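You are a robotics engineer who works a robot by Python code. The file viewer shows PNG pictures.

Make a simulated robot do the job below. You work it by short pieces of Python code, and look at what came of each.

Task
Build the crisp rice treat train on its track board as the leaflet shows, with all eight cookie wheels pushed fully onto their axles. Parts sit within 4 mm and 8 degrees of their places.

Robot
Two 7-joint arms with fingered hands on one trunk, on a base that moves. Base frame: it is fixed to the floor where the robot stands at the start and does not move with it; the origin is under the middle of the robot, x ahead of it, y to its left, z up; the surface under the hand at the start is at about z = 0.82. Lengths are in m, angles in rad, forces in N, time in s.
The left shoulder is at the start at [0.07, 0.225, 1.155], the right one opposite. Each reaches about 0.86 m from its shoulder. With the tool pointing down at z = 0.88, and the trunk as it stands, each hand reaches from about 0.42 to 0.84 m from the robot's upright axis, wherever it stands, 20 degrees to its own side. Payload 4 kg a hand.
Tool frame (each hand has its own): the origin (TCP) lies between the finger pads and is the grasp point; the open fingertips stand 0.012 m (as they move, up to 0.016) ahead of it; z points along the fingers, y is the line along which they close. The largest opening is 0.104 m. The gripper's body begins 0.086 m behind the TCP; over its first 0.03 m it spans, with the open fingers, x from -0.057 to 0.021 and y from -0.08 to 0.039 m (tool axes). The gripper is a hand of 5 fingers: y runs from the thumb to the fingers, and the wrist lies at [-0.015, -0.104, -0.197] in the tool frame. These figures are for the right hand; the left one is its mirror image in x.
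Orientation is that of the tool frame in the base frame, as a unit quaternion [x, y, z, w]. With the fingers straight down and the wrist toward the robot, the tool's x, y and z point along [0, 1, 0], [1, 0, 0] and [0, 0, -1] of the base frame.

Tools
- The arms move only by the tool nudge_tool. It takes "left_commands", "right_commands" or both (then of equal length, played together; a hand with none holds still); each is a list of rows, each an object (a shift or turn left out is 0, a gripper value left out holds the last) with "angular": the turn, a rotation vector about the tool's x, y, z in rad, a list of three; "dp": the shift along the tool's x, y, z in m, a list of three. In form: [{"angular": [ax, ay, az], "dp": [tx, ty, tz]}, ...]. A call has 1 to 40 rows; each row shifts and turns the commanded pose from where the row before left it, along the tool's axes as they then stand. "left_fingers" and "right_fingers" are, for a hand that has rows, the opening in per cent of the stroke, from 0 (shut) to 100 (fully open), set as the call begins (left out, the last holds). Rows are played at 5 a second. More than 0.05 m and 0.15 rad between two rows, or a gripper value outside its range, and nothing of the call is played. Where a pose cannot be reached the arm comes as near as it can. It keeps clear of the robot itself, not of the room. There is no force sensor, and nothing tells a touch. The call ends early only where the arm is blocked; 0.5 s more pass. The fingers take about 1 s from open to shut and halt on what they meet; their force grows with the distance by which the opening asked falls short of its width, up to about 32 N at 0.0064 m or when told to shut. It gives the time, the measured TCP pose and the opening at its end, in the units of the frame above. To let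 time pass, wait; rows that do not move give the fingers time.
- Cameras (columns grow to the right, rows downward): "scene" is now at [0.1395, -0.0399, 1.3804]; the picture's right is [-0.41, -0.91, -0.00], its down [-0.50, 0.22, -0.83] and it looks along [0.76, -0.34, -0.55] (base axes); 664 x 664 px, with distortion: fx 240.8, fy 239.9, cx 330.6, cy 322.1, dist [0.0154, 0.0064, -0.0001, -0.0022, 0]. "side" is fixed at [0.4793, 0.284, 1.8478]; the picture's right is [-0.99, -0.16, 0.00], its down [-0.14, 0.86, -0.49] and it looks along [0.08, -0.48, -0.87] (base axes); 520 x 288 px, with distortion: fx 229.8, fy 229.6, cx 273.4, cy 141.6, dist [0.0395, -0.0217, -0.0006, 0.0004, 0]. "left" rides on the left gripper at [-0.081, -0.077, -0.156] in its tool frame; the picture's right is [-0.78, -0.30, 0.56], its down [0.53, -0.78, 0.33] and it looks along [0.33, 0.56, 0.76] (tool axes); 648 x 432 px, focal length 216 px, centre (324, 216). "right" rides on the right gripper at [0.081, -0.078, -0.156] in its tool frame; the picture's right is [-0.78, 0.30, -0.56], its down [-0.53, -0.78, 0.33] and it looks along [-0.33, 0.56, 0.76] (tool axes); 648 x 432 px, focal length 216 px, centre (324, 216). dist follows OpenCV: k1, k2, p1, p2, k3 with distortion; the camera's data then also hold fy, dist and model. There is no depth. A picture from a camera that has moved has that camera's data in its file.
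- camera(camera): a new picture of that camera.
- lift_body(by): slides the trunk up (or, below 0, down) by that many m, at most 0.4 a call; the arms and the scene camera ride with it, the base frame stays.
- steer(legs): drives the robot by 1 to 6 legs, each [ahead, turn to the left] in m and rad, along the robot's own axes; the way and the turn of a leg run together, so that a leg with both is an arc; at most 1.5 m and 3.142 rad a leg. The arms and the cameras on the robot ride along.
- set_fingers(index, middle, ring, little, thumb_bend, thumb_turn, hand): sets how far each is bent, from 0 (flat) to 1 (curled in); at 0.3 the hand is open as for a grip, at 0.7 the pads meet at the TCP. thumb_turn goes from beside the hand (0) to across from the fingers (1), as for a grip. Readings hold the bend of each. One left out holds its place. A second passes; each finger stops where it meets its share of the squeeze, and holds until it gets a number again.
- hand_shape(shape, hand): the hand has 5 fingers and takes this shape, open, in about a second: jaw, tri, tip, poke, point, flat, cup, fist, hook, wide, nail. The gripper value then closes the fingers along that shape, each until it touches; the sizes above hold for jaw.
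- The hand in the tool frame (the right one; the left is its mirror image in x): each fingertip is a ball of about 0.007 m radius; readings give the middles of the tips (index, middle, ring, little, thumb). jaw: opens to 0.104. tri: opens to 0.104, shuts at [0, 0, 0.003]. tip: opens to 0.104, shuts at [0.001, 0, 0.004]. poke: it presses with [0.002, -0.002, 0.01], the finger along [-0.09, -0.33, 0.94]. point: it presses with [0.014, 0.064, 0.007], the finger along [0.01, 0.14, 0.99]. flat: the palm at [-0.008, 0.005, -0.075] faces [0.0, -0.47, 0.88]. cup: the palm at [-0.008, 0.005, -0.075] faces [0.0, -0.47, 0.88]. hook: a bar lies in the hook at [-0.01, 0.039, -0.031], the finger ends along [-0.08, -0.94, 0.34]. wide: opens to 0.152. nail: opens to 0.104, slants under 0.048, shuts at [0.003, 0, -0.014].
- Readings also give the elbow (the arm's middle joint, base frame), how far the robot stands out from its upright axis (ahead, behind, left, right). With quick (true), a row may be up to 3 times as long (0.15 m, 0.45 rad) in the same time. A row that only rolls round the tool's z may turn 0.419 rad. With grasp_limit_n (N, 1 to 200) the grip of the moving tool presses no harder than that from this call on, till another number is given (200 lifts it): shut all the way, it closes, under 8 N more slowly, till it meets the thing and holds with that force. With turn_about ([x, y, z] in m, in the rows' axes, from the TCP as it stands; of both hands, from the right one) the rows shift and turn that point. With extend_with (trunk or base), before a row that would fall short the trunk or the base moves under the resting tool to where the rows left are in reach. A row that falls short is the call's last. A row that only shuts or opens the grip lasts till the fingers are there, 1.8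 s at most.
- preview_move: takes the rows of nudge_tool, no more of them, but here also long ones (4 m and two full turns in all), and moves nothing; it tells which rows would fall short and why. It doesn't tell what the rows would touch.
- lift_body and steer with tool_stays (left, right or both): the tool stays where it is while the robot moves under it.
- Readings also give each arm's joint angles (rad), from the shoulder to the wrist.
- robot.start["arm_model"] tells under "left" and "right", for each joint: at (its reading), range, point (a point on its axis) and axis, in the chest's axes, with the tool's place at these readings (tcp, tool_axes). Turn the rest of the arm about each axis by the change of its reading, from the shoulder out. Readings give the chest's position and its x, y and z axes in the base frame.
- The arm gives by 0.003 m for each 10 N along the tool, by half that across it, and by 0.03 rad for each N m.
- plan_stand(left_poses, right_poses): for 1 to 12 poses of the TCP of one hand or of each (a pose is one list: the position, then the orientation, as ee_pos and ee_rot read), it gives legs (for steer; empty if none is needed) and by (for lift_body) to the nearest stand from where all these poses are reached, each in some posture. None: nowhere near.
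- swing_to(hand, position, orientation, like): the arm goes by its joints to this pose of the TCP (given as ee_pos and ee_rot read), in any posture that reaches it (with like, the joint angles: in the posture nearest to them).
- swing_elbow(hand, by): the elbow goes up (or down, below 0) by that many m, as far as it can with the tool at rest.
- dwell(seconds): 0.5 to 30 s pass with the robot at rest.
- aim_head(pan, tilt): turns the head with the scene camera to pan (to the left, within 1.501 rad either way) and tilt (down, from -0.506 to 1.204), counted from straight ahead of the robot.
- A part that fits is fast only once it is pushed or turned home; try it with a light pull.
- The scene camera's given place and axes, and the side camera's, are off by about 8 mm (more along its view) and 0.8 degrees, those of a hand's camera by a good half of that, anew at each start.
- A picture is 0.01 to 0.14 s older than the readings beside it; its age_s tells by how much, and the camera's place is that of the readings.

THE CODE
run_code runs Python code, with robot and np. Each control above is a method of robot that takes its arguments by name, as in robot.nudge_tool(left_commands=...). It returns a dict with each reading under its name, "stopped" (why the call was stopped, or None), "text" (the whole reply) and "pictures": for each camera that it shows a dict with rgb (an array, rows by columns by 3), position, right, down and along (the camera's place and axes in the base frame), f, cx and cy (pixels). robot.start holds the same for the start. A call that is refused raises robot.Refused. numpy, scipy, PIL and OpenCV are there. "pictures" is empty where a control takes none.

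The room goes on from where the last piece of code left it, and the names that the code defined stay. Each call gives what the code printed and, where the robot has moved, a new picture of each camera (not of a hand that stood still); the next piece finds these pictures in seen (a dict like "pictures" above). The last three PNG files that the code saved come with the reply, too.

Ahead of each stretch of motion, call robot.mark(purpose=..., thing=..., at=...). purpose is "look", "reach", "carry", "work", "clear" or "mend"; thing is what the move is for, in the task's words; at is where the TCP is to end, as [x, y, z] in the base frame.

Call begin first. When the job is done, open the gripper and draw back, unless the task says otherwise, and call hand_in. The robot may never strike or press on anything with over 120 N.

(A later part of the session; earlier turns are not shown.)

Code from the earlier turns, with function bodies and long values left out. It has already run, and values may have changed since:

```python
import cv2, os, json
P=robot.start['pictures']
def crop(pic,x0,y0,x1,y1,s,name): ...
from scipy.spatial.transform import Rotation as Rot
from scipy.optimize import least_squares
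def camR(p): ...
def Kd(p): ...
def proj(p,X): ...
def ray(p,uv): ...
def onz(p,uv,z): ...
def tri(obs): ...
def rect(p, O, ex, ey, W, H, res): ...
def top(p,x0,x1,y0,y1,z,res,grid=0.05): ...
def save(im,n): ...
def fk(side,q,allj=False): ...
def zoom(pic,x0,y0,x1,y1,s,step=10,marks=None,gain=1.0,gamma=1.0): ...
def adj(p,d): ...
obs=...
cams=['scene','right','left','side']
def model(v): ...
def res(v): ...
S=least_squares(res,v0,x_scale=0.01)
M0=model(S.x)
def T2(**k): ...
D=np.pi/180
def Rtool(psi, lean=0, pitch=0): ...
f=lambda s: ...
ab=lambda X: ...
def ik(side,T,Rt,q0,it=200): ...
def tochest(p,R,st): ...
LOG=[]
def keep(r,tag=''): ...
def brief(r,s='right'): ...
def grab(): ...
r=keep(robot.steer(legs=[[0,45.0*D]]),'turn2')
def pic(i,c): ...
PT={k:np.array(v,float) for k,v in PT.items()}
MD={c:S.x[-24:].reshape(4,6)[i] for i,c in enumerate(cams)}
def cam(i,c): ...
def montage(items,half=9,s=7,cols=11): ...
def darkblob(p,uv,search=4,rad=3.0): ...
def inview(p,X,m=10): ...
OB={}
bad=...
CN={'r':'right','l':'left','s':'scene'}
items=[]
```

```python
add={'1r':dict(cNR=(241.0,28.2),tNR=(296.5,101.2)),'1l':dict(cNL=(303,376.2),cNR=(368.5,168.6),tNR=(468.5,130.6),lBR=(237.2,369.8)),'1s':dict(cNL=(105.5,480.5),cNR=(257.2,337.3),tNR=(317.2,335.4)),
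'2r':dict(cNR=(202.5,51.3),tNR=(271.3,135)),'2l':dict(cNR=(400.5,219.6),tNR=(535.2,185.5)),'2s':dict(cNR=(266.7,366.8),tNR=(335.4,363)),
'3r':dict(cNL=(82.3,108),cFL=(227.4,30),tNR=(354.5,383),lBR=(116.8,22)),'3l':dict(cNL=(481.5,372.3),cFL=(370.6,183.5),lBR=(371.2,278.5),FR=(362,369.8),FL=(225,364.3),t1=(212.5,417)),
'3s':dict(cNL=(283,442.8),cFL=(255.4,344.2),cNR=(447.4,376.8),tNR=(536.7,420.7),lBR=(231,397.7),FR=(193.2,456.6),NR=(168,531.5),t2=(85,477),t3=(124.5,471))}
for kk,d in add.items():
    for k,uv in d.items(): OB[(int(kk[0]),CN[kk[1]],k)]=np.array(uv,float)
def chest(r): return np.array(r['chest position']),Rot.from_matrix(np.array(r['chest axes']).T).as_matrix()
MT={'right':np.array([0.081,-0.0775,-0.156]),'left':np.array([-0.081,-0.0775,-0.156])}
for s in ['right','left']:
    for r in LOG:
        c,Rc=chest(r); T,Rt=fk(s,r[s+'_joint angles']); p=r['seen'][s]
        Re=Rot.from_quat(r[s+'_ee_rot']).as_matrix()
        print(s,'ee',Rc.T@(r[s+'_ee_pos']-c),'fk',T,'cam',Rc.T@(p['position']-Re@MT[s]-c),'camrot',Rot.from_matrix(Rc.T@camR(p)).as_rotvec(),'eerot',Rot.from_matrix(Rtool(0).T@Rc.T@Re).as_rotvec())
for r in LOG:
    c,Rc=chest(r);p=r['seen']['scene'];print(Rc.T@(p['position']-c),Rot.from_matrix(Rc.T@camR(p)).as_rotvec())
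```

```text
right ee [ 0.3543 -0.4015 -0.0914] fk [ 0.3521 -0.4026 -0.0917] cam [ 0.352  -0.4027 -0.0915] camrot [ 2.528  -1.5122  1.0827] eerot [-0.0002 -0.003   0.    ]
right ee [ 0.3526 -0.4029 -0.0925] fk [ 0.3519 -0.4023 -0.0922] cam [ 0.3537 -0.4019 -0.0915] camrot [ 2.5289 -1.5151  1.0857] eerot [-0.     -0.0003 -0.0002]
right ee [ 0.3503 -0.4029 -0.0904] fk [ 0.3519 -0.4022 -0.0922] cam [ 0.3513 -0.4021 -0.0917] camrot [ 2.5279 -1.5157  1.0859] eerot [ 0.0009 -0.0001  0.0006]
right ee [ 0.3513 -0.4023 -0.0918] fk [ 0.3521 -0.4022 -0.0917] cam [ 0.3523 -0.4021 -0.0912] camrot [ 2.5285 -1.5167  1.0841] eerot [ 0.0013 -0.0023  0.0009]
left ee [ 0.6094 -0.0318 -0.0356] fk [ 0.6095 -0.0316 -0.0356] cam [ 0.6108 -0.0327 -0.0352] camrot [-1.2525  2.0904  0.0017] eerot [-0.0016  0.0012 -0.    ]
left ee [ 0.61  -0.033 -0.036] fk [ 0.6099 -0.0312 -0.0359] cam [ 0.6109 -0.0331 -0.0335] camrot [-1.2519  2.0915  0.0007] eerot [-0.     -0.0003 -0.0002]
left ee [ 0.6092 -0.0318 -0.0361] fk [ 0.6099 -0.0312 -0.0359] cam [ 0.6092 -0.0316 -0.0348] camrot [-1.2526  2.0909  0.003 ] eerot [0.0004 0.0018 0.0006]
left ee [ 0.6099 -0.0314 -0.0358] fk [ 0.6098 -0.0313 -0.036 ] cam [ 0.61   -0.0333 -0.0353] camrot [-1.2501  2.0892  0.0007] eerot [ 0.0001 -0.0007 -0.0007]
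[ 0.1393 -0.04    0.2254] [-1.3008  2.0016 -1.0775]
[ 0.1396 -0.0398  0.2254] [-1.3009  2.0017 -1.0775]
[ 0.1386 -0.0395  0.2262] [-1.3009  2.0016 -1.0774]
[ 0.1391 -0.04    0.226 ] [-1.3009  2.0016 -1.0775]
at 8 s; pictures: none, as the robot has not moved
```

```python
from scipy.sparse import lil_matrix
def toolfk(r,s):
    c,Rc=chest(r); T,Rt=fk(s,r[s+'_joint angles']); U,_,V=np.linalg.svd(Rc@Rt); return c+Rc@T,U@V
RM={s:Rot.from_matrix([toolfk(r,s)[1].T@camR(r['seen'][s]) for r in LOG]).mean().as_matrix() for s in ['right','left']}
print(RM)
def mkcam(p,pos,R):
    q=dict(p); q['position']=np.array(pos); q['right'],q['down'],q['along']=R.T; return q
def toolpose(r,s): return toolfk(r,s)
def nomcam(i,c):
    p=pic(i,c)
    if c in('scene','side'): return p
    T,R=toolpose(LOG[i],c); return mkcam(p,T+R@MT[c],R@RM[c])
DEV={}
def cam(i,c): 
    i=i%len(LOG); return adj(adj(nomcam(i,c),MD[c]),DEV.get((i,c),np.zeros(6)))
def BA(sig={},extra=None,verbose=True,sdev=(0.0004,0.0007)):
    keys=[k for k in OB]; pts=sorted({k[2] for k in keys}); views=sorted({k[:2] for k in keys})
    NC={v:nomcam(*v) for v in views}
    byv={v:[k for k in keys if k[:2]==v] for v in views}
    x0=np.r_[np.concatenate([MD[c] for c in cams]),np.concatenate([DEV.get(v,np.zeros(6)) for v in views]),np.concatenate([PT[k] for k in pts])]
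    o1=24;o2=24+6*len(views); pi={k:i for i,k in enumerate(pts)}
    def f(x,ret=False):
        X=x[o2:].reshape(-1,3); r=[];E={}
        for j,v in enumerate(views):
            ci=cams.index(v[1]); d=x[o1+6*j:o1+6*j+6]; p=adj(adj(NC[v],x[6*ci:6*ci+6]),d)
            e=proj(p,X[[pi[k[2]] for k in byv[v]]])-np.array([OB[k] for k in byv[v]])
            sg=np.array([sig.get(k[2],0.3) for k in byv[v]])[:,None]; z=e/sg
            nn=np.linalg.norm(z,axis=1,keepdims=True)+1e-9; z=z*np.sqrt(np.log1p(nn**2/4)*4)/nn
            r.append(z.ravel())
            sc=1 if v[1] in('left','right') else (0.5 if v[1]=='scene' else 0.02)
            r.append(d/np.repeat(sdev,3)/sc)
            if ret:
                for k,ee in zip(byv[v],e):E[k]=ee
        for ci,c in enumerate(cams):
            k=1 if c in('scene','side') else 0.55
            r.append(x[6*ci:6*ci+6]/(np.array([.004,.004,.008,.008,.008,.008])*k))
        r.append(((X-np.array([PT[k] for k in pts]))/0.2).ravel())
        if extra: r.append(np.array(extra({k:X[pi[k]] for k in pts},{c:x[6*ci:6*ci+6] for ci,c in enumerate(cams)})))
        return E if ret else np.concatenate(r)
    s=least_squares(f,x0,x_scale=0.003,max_nfev=25); x=s.x
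    E=f(x,True); cov=np.sqrt(np.diag(np.linalg.inv(s.jac.T@s.jac)))
    for ci,c in enumerate(cams): MD[c]=x[6*ci:6*ci+6]
    for j,v in enumerate(views): DEV[v]=x[o1+6*j:o1+6*j+6]
    for k in pts: PT[k]=x[o2+3*pi[k]:o2+3*pi[k]+3]
    if verbose:
        print('cost',s.cost,'n',len(keys),'rms',np.sqrt(np.mean(np.array(list(E.values()))**2)))
        for ci,c in enumerate(cams): print(c,MD[c],cov[6*ci:6*ci+6])
        print('outliers',[(k,np.round(e,1).tolist()) for k,e in E.items() if np.linalg.norm(e)>1.3])
    return {k:cov[o2+3*pi[k]:o2+3*pi[k]+3] for k in pts}
SIG={k:0.6 for k in ['cNL','cFL','cNR','tNR','lBR','lBL','lTL','lTR','FR','NR','FL','NL','t0','t1','t2','t3','b0','b1','b2','b3']}
def ex(X,md):
    r=[]
    for g in [['cNL','cFL','cNR'],['gh1','gh2'],['eh1','eh2'],['cp1','cp2'],['m1','m2','m3'],['FR','NR','FL','NL','b0','b1','b2','b3'],['t2','t3']]:
        r+=[(X[k][2]-X[g[0]][2])/0.0004 for k in g[1:]]
    for i in range(4): r+=list((X['t%d'%i]-X['b%d'%i])[:2]/0.0003)
    return r
import time;t0=time.time()
cv=BA(SIG,ex)
for k in PT: print(k,PT[k],cv.get(k))
print(time.time()-t0)
```

```text
{'right': array([[-0.7761, -0.5354, -0.3331],
       [ 0.2961, -0.7758,  0.5572],
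       [-0.5568,  0.3339,  0.7606]]), 'left': array([[-0.7763,  0.535 ,  0.3334],
       [-0.2968, -0.7768,  0.5555],
       [ 0.5561,  0.3322,  0.7618]])}
cost 59.81873812464051 n 180 rms 0.4394350624313299
scene [-0.0015  0.0006 -0.0043 -0.0085 -0.0001 -0.0009] [0.0011 0.0019 0.0013 0.0016 0.0014 0.001 ]
right [ 0.0002  0.0027  0.0008 -0.0004 -0.0036  0.0045] [0.0013 0.0011 0.0019 0.0015 0.0018 0.0013]
left [ 0.0008 -0.0035  0.0021  0.0022 -0.0069 -0.    ] [0.0014 0.0012 0.002  0.002  0.0018 0.0014]
side [ 0.0002  0.0013 -0.0119 -0.0075  0.0018  0.0028] [0.0035 0.0034 0.0033 0.0027 0.0029 0.0028]
outliers [((1, 'left', 'cNL'), [-6.4, 0.8]), ((3, 'left', 'FR'), [-1.6, 1.3]), ((3, 'right', 'cNL'), [-1.4, 1.1])]
gh1 [ 0.3124 -0.6467  0.8461] [0.0011 0.0011 0.0024]
gh2 [ 0.2945 -0.7021  0.846 ] [0.0011 0.0012 0.0024]
eh1 [ 0.5707 -0.5584  0.8591] [0.0014 0.0012 0.0024]
eh2 [ 0.6474 -0.5868  0.8592] [0.0015 0.0013 0.0024]
cp1 [ 0.3506 -0.7744  0.8242] [0.0013 0.0014 0.0025]
cp2 [ 0.3324 -0.8317  0.8243] [0.0014 0.0015 0.0025]
red [ 0.3798 -0.7052  0.8301] [0.0013 0.0013 0.0024]
roof [ 0.5834 -0.6846  0.8383] [0.0015 0.0014 0.0025]
m1 [ 0.797  -0.6365  0.8543] [0.0019 0.0016 0.0025]
m2 [ 0.7427 -0.6493  0.8543] [0.0018 0.0015 0.0025]
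m3 [ 0.4726 -0.6713  0.8542] [0.0014 0.0013 0.0025]
cab [ 0.7321 -0.45    0.8886] [0.0016 0.0012 0.0024]
cNL [ 0.5078 -0.3478  0.8261] [0.0012 0.001  0.0025]
cFL [ 0.8891 -0.4675  0.826 ] [0.0022 0.0016 0.0025]
cNR [ 0.355  -0.8413  0.8262] [0.0015 0.0017 0.0025]
tNR [ 0.1343 -0.8823  0.8156] [0.0013 0.0019 0.0028]
lBR [ 0.7228 -0.3094  0.819 ] [0.0017 0.0012 0.0026]
FR [ 0.6102 -0.182   0.8324] [0.0014 0.0011 0.0025]
NR [ 0.5026 -0.1118  0.8324] [0.0012 0.0009 0.0025]
FL [0.8397 0.1684 0.8324] [0.0021 0.0018 0.0025]
NL [0.7306 0.2371 0.8324] [0.0024 0.0019 0.0025]
b0 [0.7544 0.1537 0.8324] [0.0022 0.0016 0.0025]
b1 [0.7083 0.086  0.8324] [0.0016 0.0015 0.0025]
b2 [ 0.6216 -0.047   0.8323] [0.0014 0.0011 0.0025]
b3 [ 0.5903 -0.0953  0.8323] [0.0013 0.001  0.0025]
t0 [0.7544 0.1537 0.9517] [0.0022 0.0016 0.0032]
t1 [0.7083 0.086  0.9438] [0.0016 0.0015 0.0026]
t2 [ 0.6216 -0.047   0.9307] [0.0014 0.0011 0.0024]
t3 [ 0.5904 -0.0953  0.9306] [0.0013 0.001  0.0024]
lBL [0.8568 0.085  0.822 ] [0.0034 0.002  0.0044]
lTR [ 0.8636 -0.3598  1.0811] [0.0034 0.0018 0.0026]
lTL [0.996  0.0371 1.0833] [0.0037 0.002  0.003 ]
12.54329228401184
at 8 s; pictures: none, as the robot has not moved
```

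```python
OB.pop((1,'left','cNL'))
def circ3(c,n,r,N=40):
    n=np.array(n,float);n/=np.linalg.norm(n); a=np.cross(n,[0,0,1.] if abs(n[2])<.9 else [1.,0,0]);a/=np.linalg.norm(a);b=np.cross(n,a)
    t=np.linspace(0,2*np.pi,N+1); return np.array(c)+r*(np.cos(t)[:,None]*a+np.sin(t)[:,None]*b)
def sphere(p,c,r): return circ3(c,np.array(c)-p['position'],r)
def overlay(p,box,s,lines=(),marks=None,step=10,gamma=1.0,col=(0,255,255)):
    im=zoom(p,*box,s,step=step,gamma=gamma,marks=None if marks is None else proj(p,marks))
    for L in lines:
        uv=(proj(p,L)-box[:2])*s
        if np.abs(uv).max()<1e5: cv2.polylines(im,[np.round(uv*16).astype(np.int32)],False,col,1,cv2.LINE_AA,4)
    return im
def tips(i,s='right'):
    T,R=toolpose(LOG[i],s); return T+np.array(LOG[i][s+'_fingertips'])@R.T
p=cam(3,'right'); save(overlay(p,(200,170,400,350),7,[sphere(p,c,.007) for c in tips(3)],gamma=0.7),'a.png')
p=cam(3,'left'); save(overlay(p,(260,170,400,360),6,[sphere(p,c,.007) for c in tips(3,'left')],gamma=0.7),'b.png')
save(zoom(pic(3,'left'),375,55,648,335,5),'c.png')
```

```text
at 8 s; pictures: a.png, b.png, c.png
```

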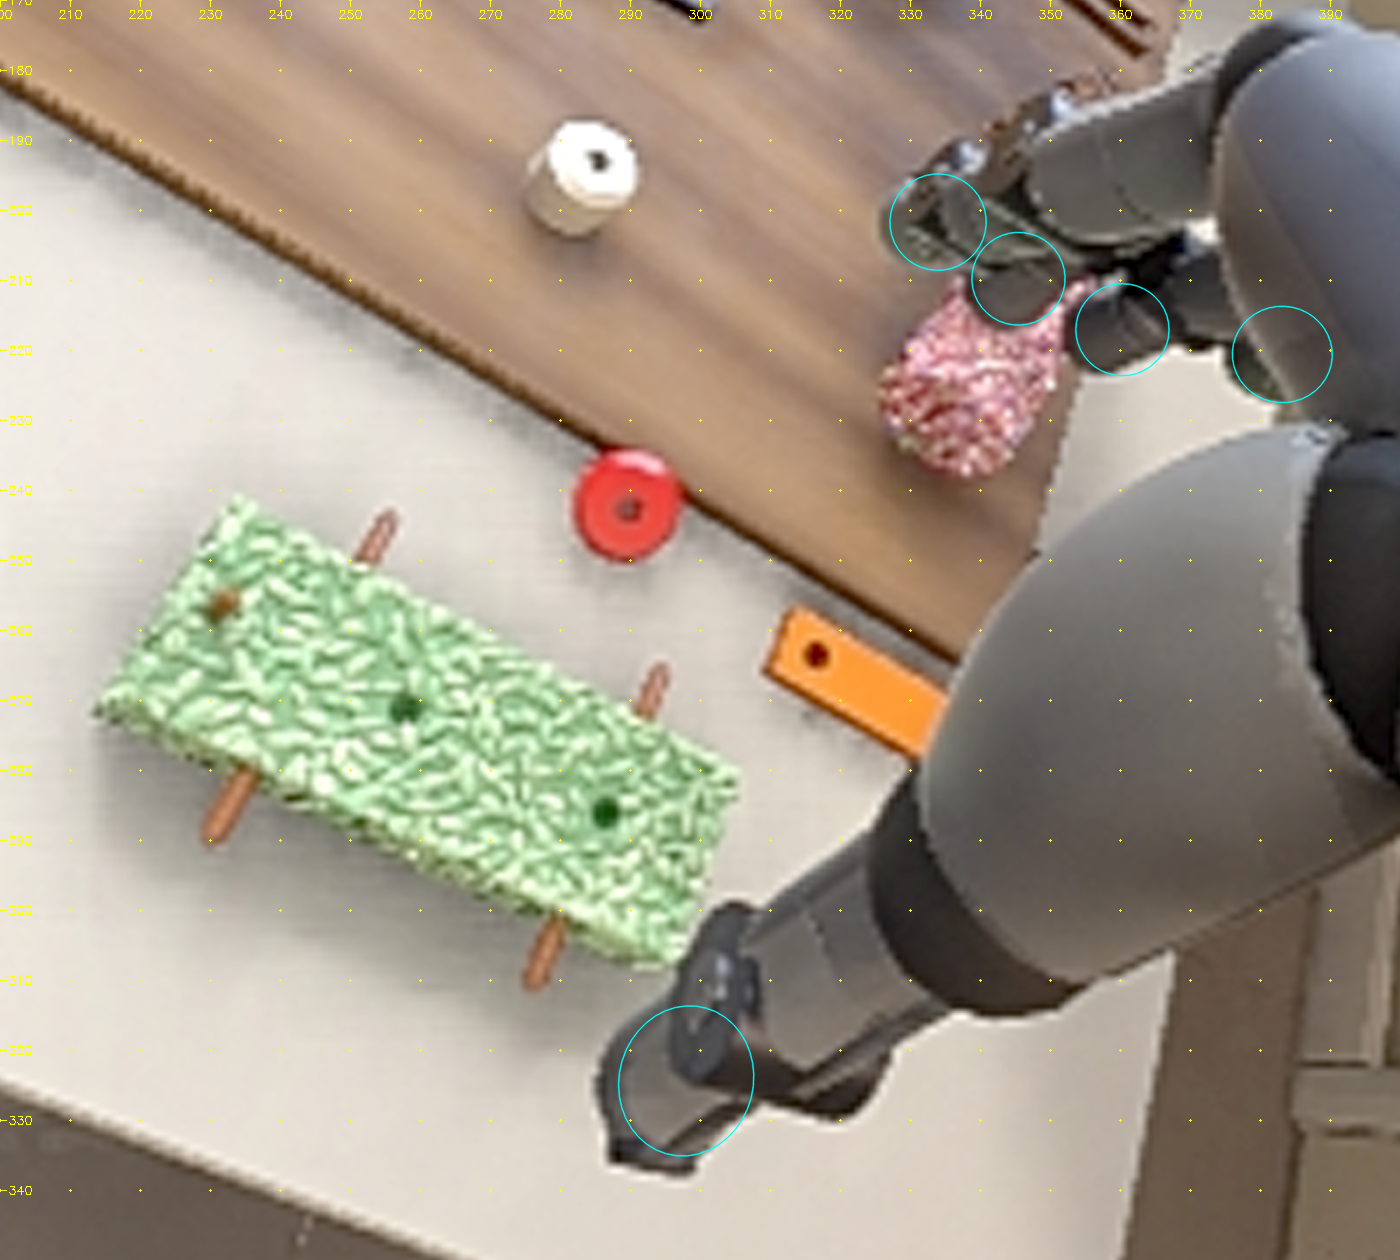

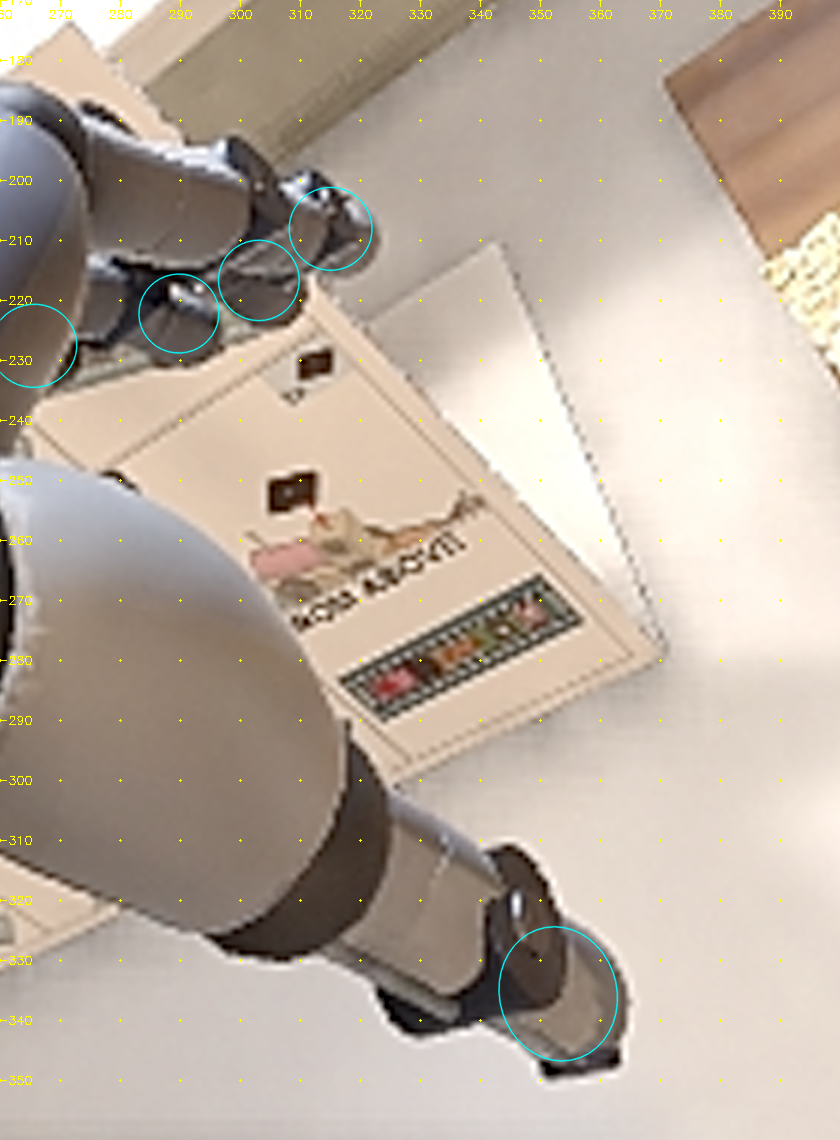

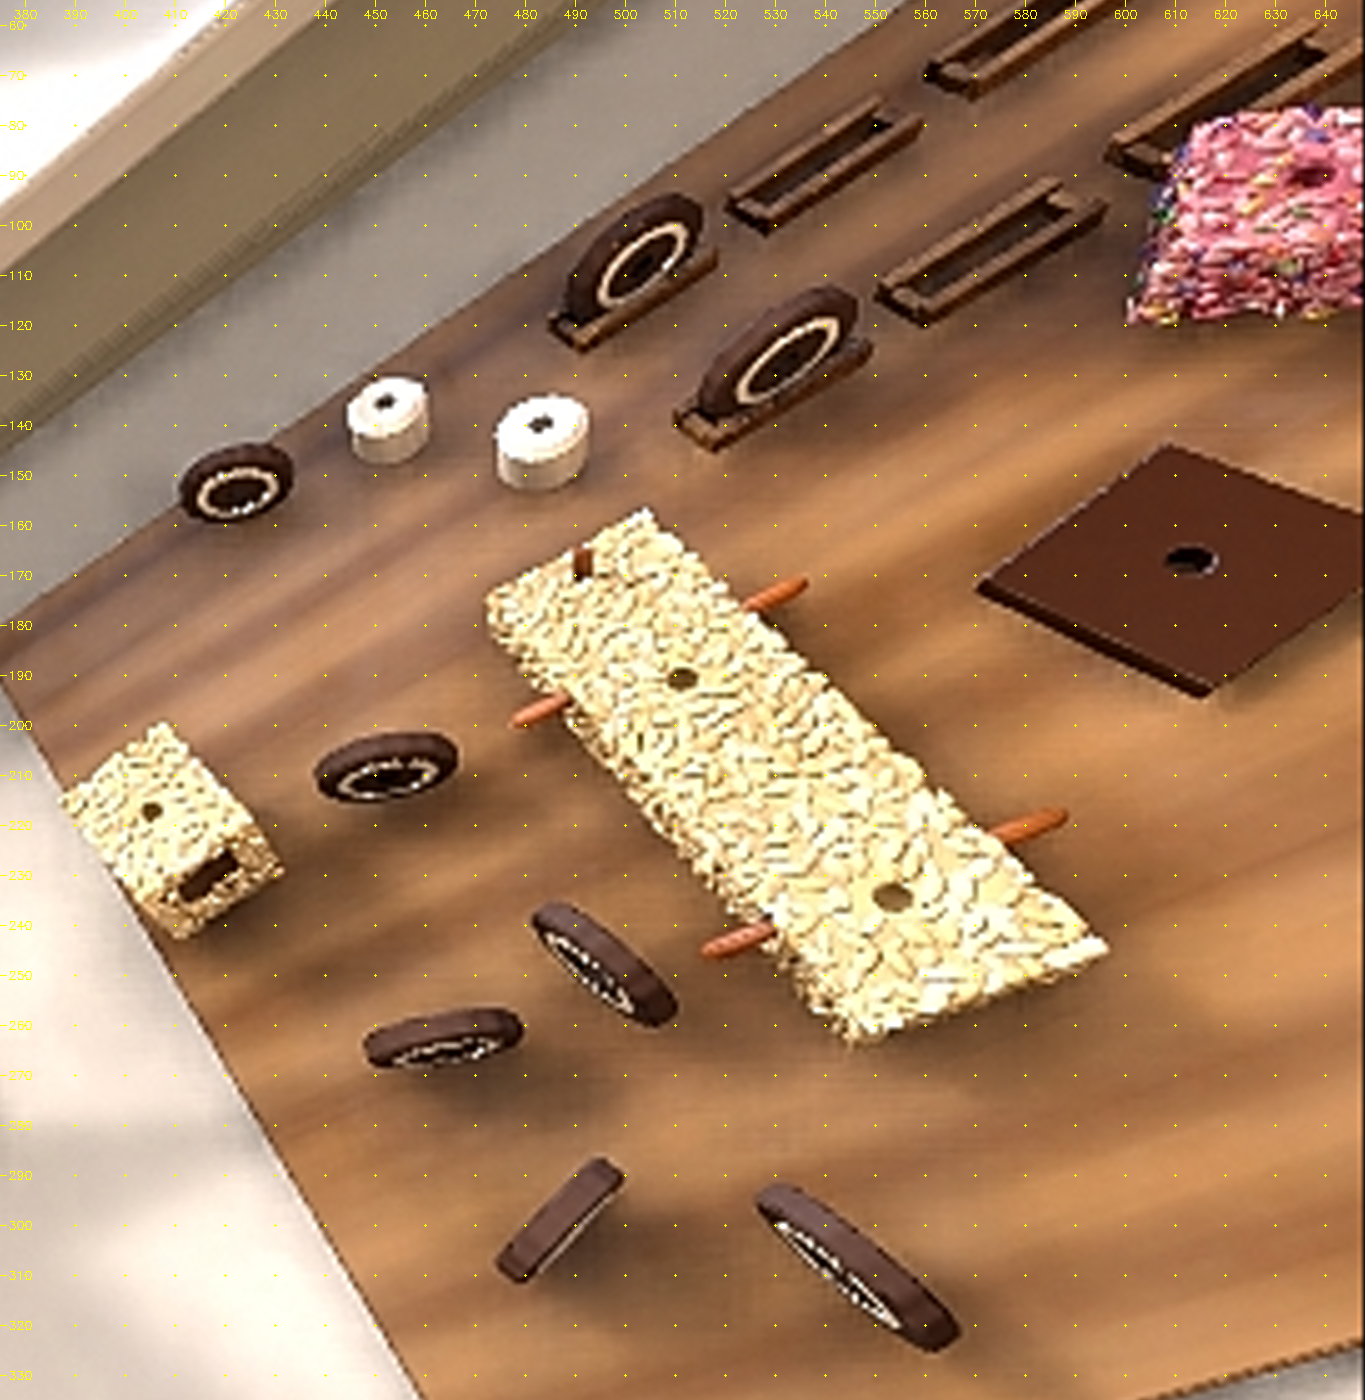

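```python
def frame_from(h_front,h_rear):
    u=np.array(h_front)-h_rear; u[2]=0; u/=np.linalg.norm(u); return np.array(h_front,float),np.stack([u,np.cross([0,0,1],u),[0,0,1]],1)
def partview(p,O,R,u0,u1,v0,v1,dz=0,res=0.0002,step=0.01):
    # columns: +u to the right ; rows: +v up
    im=rect(p,O+R@[u0,v1,dz],R[:,0],-R[:,1],u1-u0,v1-v0,res).copy()
    for u in np.arange(np.ceil(u0/step)*step,u1,step):
        c=int(round((u-u0)/res)); cv2.putText(im,'%d'%round(u*1000),(c-10,11),0,0.38,(255,0,0),1)
        for v in np.arange(np.ceil(v0/step)*step,v1,step): cv2.circle(im,(c,int(round((v1-v)/res))),1,(255,0,0),-1)
    for v in np.arange(np.ceil(v0/step)*step,v1,step): cv2.putText(im,'%d'%round(v*1000),(0,int(round((v1-v)/res))+4),0,0.38,(255,0,0),1)
    return im
Og,Rg=frame_from(PT['gh1'],PT['gh2']); Oe,Re_=frame_from(PT['eh1'],PT['eh2'])
print(np.linalg.norm(PT['gh1']-PT['gh2']),np.linalg.norm(PT['eh1']-PT['eh2']),np.degrees(np.arctan2(Rg[1,0],Rg[0,0])),np.degrees(np.arctan2(Re_[1,0],Re_[0,0])))
save(np.vstack([partview(cam(2,'left'),Og,Rg,-.11,.08,-.055,.055),partview(cam(3,'right'),Og,Rg,-.11,.08,-.055,.055)]),'a.png')
save(np.vstack([partview(cam(3,'left'),Oe,Re_,-.16,.05,-.055,.055),partview(cam(2,'left'),Oe,Re_,-.16,.05,-.055,.055)]),'b.png')
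AX={'gaFn':{(0,'right'):(333.3,371),(2,'right'):(79.3,80),(2,'left'):(451.5,353.5),(3,'right'):(229.5,291),(1,'right'):(160.6,42),(0,'scene'):(518.8,422.2)},
'gaRn':{(0,'right'):(363.3,400.3),(2,'right'):(151,91.5),(2,'left'):(464.5,299.5),(3,'right'):(275.8,311.3),(1,'right'):(208.3,55),(0,'scene'):(551,419)},
'gaFf':{(0,'right'):(354.4,326),(2,'right'):(70.3,32.5),(2,'left'):(395.7,325),(3,'right'):(256,243),(0,'scene'):(494.7,393.3)},
'gaRf':{(0,'right'):(379.5,353),(2,'right'):(140.7,49.5),(2,'left'):(409.5,279.8),(3,'right'):(294.7,264.7),(0,'scene'):(523,391)},
'gpeg':{(0,'right'):(344.3,339.6),(2,'right'):(41.5,34.5),(2,'left'):(415.5,354.8),(3,'right'):(232.5,256),(1,'right'):(137,6)},
'eaRl':{(3,'left'):(477,199.8),(2,'left'):(265.3,342.3),(1,'scene'):(105.5,389.3),(0,'scene'):(400,335.7)},
'eaRr':{(3,'left'):(536.5,171.3),(1,'scene'):(139.3,368.3),(0,'scene'):(422.7,334.7)},
'eaFl':{(3,'left'):(515,245.5),(1,'scene'):(126.7,400.3),(0,'scene'):(407.3,351.5)},
'eaFr':{(3,'left'):(588.5,218),(1,'scene'):(159.5,377.3),(0,'scene'):(433,350.5),(2,'left'):(302.5,329.7),(0,'right'):(364.3,235)},
'epeg':{(3,'left'):(491.7,165),(2,'left'):(258,317.3),(1,'scene'):(111.5,369),(0,'scene'):(409,324.5)}}
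for k,d in AX.items():
    X,e=tri([(cam(*v),uv) for v,uv in d.items()]); O,R=(Og,Rg) if k[0]=='g' else (Oe,Re_)
    print(k,X,'local',R.T@(X-O),np.abs(e).max())
```

```text
0.058209406517387624 0.08185492480954816 72.09094392786116 159.63966946748528
gaFn [ 0.277  -0.6097  0.8408] local [ 0.0244  0.0451 -0.0053] 0.25
gaRn [ 0.2519 -0.6899  0.8408] local [-0.0597  0.0443 -0.0053] 0.78
gaFf [ 0.3611 -0.636   0.8416] local [ 0.0252 -0.0431 -0.0045] 0.33
gaRf [ 0.3355 -0.7159  0.8414] local [-0.0587 -0.0432 -0.0048] 0.28
gpeg [ 0.3259 -0.5991  0.864 ] local [0.0495 0.0018 0.0178] 1.13
eaRl [ 0.6744 -0.5508  0.8531] local [-0.0946 -0.0431 -0.006 ] 0.83
eaRr [ 0.6443 -0.6328  0.8522] local [-0.0949  0.0442 -0.0069] 0.48
eaFl [ 0.5916 -0.5196  0.8523] local [-0.0061 -0.0436 -0.0068] 0.12
eaFr [ 0.5586 -0.5981  0.8565] local [-0.0025  0.0415 -0.0026] 1.15
epeg [ 0.6925 -0.6039  0.8753] local [-0.13    0.0003  0.0162] 0.19
at 8 s; pictures: a.png, b.png
```

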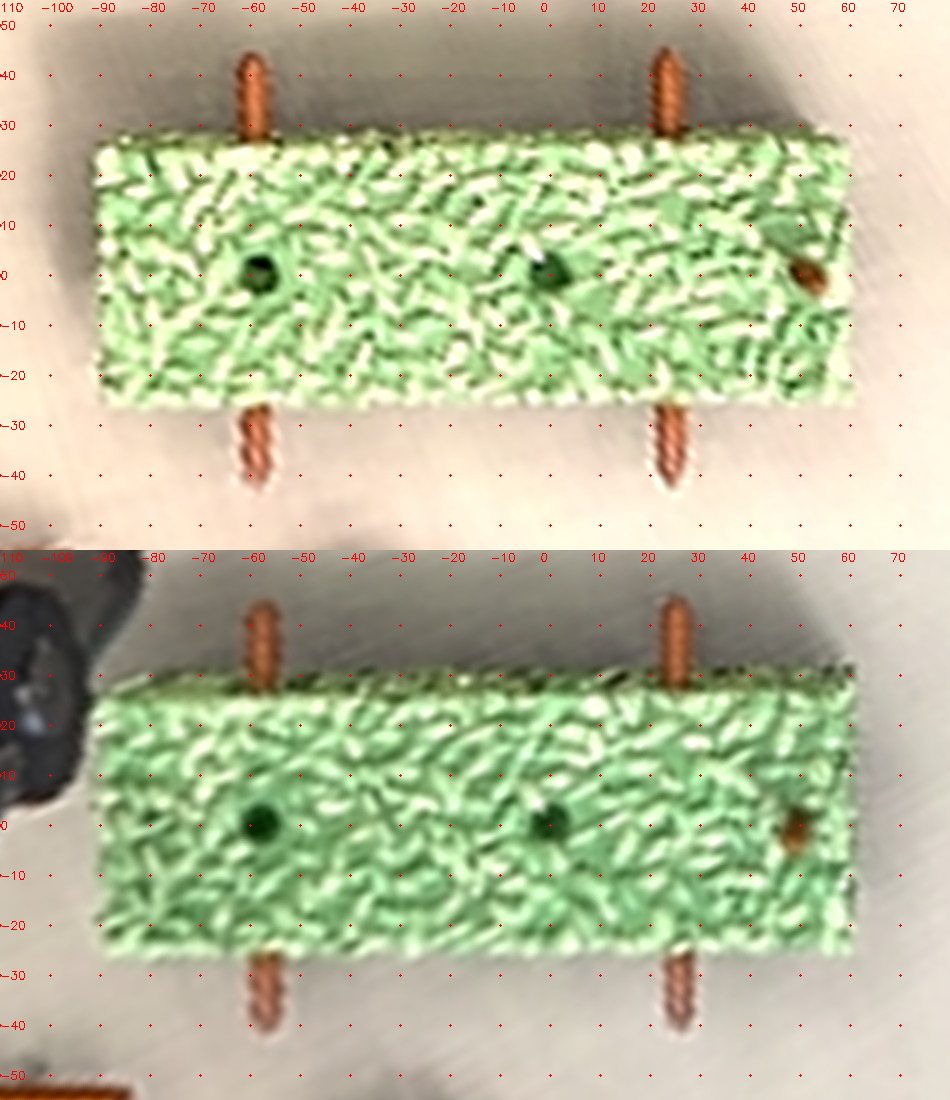

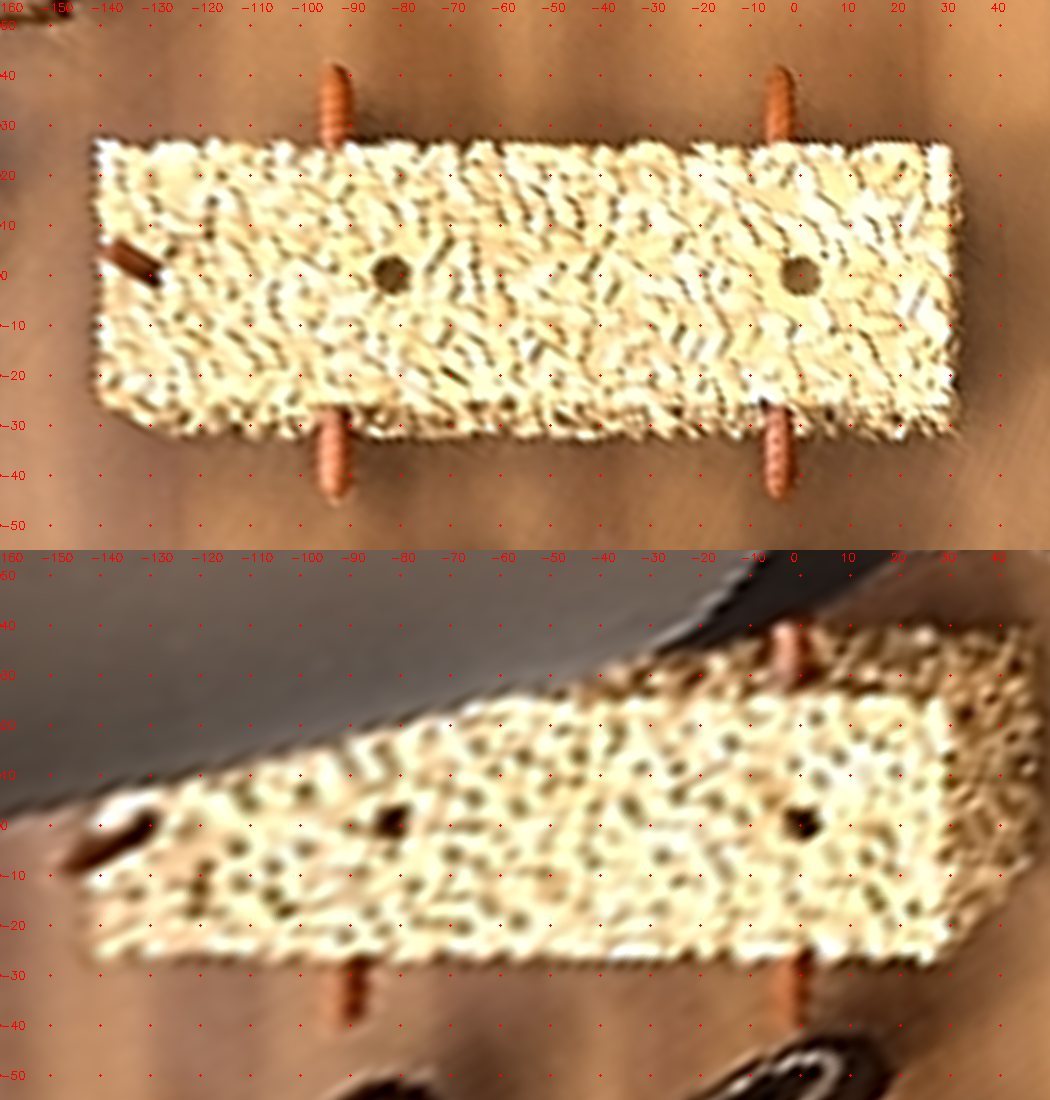

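```python
def sideview(p,O,R,v,u0,u1,z0,z1,res=0.0002):
    R2=np.stack([R[:,0],[0,0,1],R[:,1]],1); return partview(p,O+R[:,1]*v,R2,u0,u1,z0,z1,res=res)
def endview(p,O,R,u,v0,v1,z0,z1,res=0.0002):
    R2=np.stack([R[:,1],[0,0,1],R[:,0]],1); return partview(p,O+R[:,0]*u,R2,v0,v1,z0,z1,res=res)
a=[sideview(cam(2,'right'),Og,Rg,.025,-.11,.08,-.04,.025),sideview(cam(1,'right'),Og,Rg,.025,-.11,.08,-.04,.025),sideview(cam(1,'scene'),Oe,Re_,-.025,-.15,.04,-.04,.025)]
w=min(x.shape[1] for x in a); save(np.vstack([x[:,:w] for x in a]),'a.png')
a=[endview(cam(3,'right'),Oe,Re_,.03,-.04,.04,-.045,.02),endview(cam(0,'right'),Oe,Re_,.03,-.04,.04,-.045,.02),endview(cam(2,'left'),Oe,Re_,.03,-.04,.04,-.045,.02)]
b=[endview(cam(0,'right'),Og,Rg,.06,-.04,.04,-.045,.02),endview(cam(2,'scene'),Og,Rg,.06,-.04,.04,-.045,.02),endview(cam(3,'scene'),Oe,Re_,.03,-.04,.04,-.045,.02)]
save(np.vstack([np.hstack(a),np.hstack(b)]),'b.png')
save(zoom(pic(3,'right'),130,10,380,200,5.5),'c.png')
```

```text
at 8 s; pictures: a.png, b.png, c.png
```

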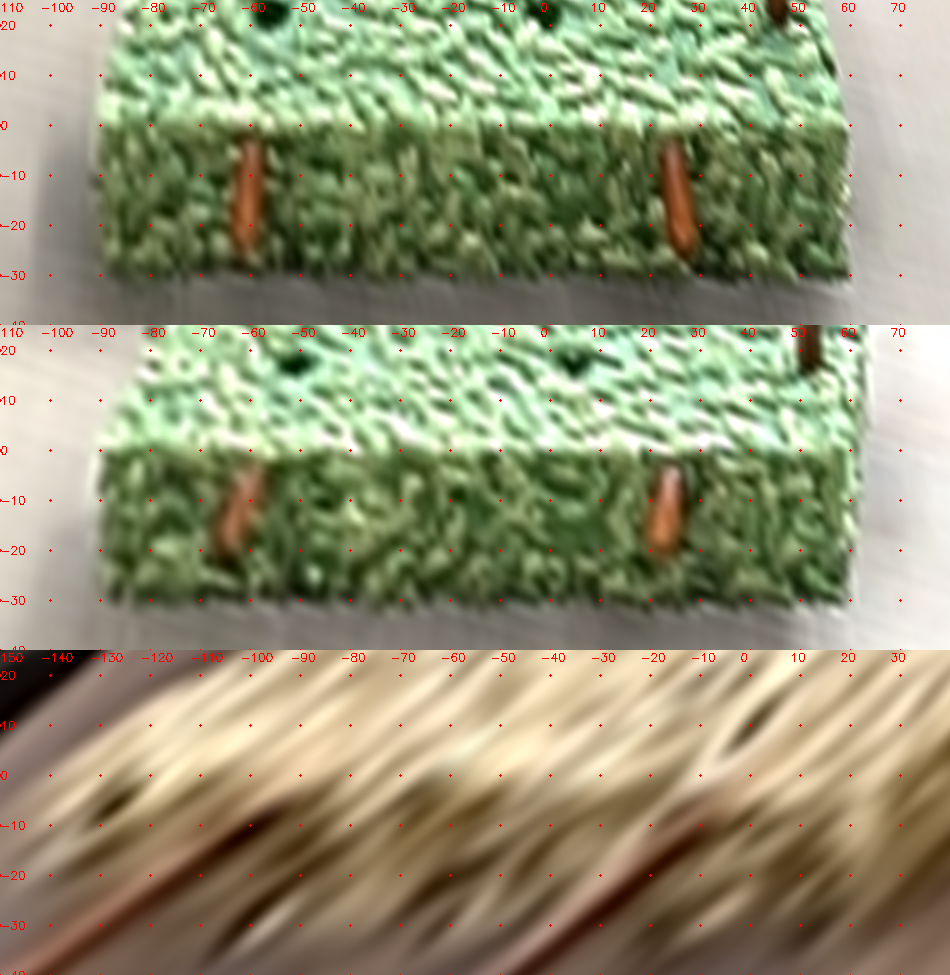

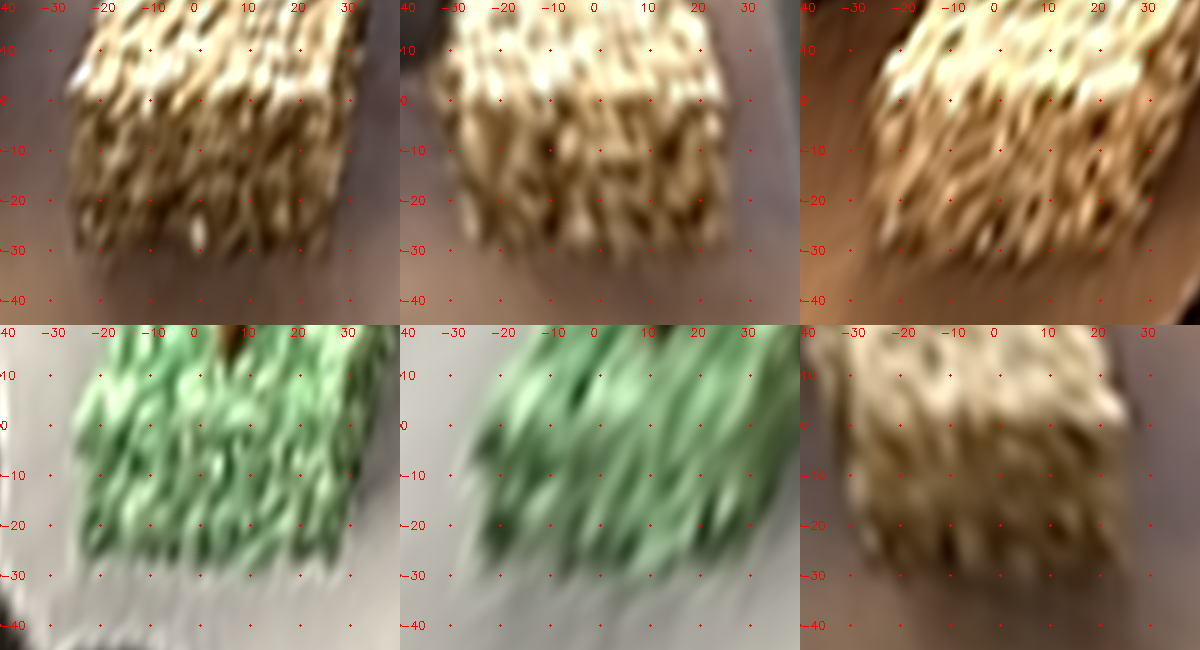

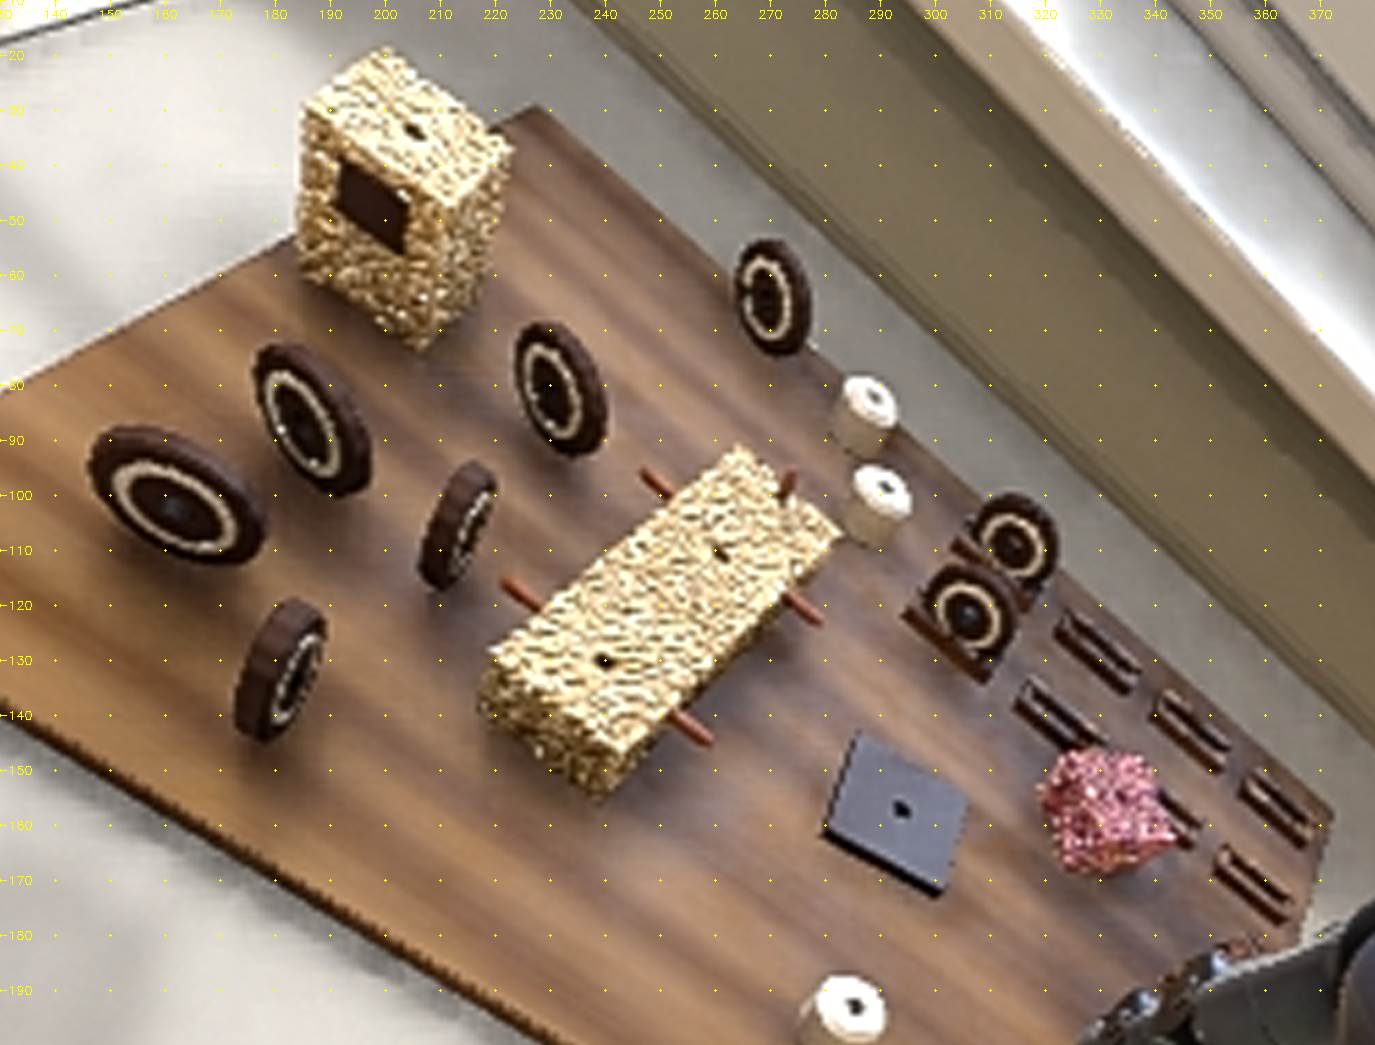

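```python
T,R=toolpose(LOG[3],'right')
L=[T+np.array([[x,0,0],[x,0,-0.0705]])@R.T for x in (0.015,-0.043)]+[T+np.array([[0.015,0,-0.083]])@R.T+np.array([[0,0,0],[0.002,0,0]])]
a=overlay(cam(3,'scene'),(420,270,580,400),7,L,gamma=0.6)
save(a,'a.png')
save(overlay(cam(3,'right'),(240,150,520,400),4,L,gamma=0.6),'b.png')
save(overlay(cam(3,'side'),(315,5,395,80),12,L,gamma=0.6),'c.png')
```

```text
at 8 s; pictures: a.png, b.png, c.png
```

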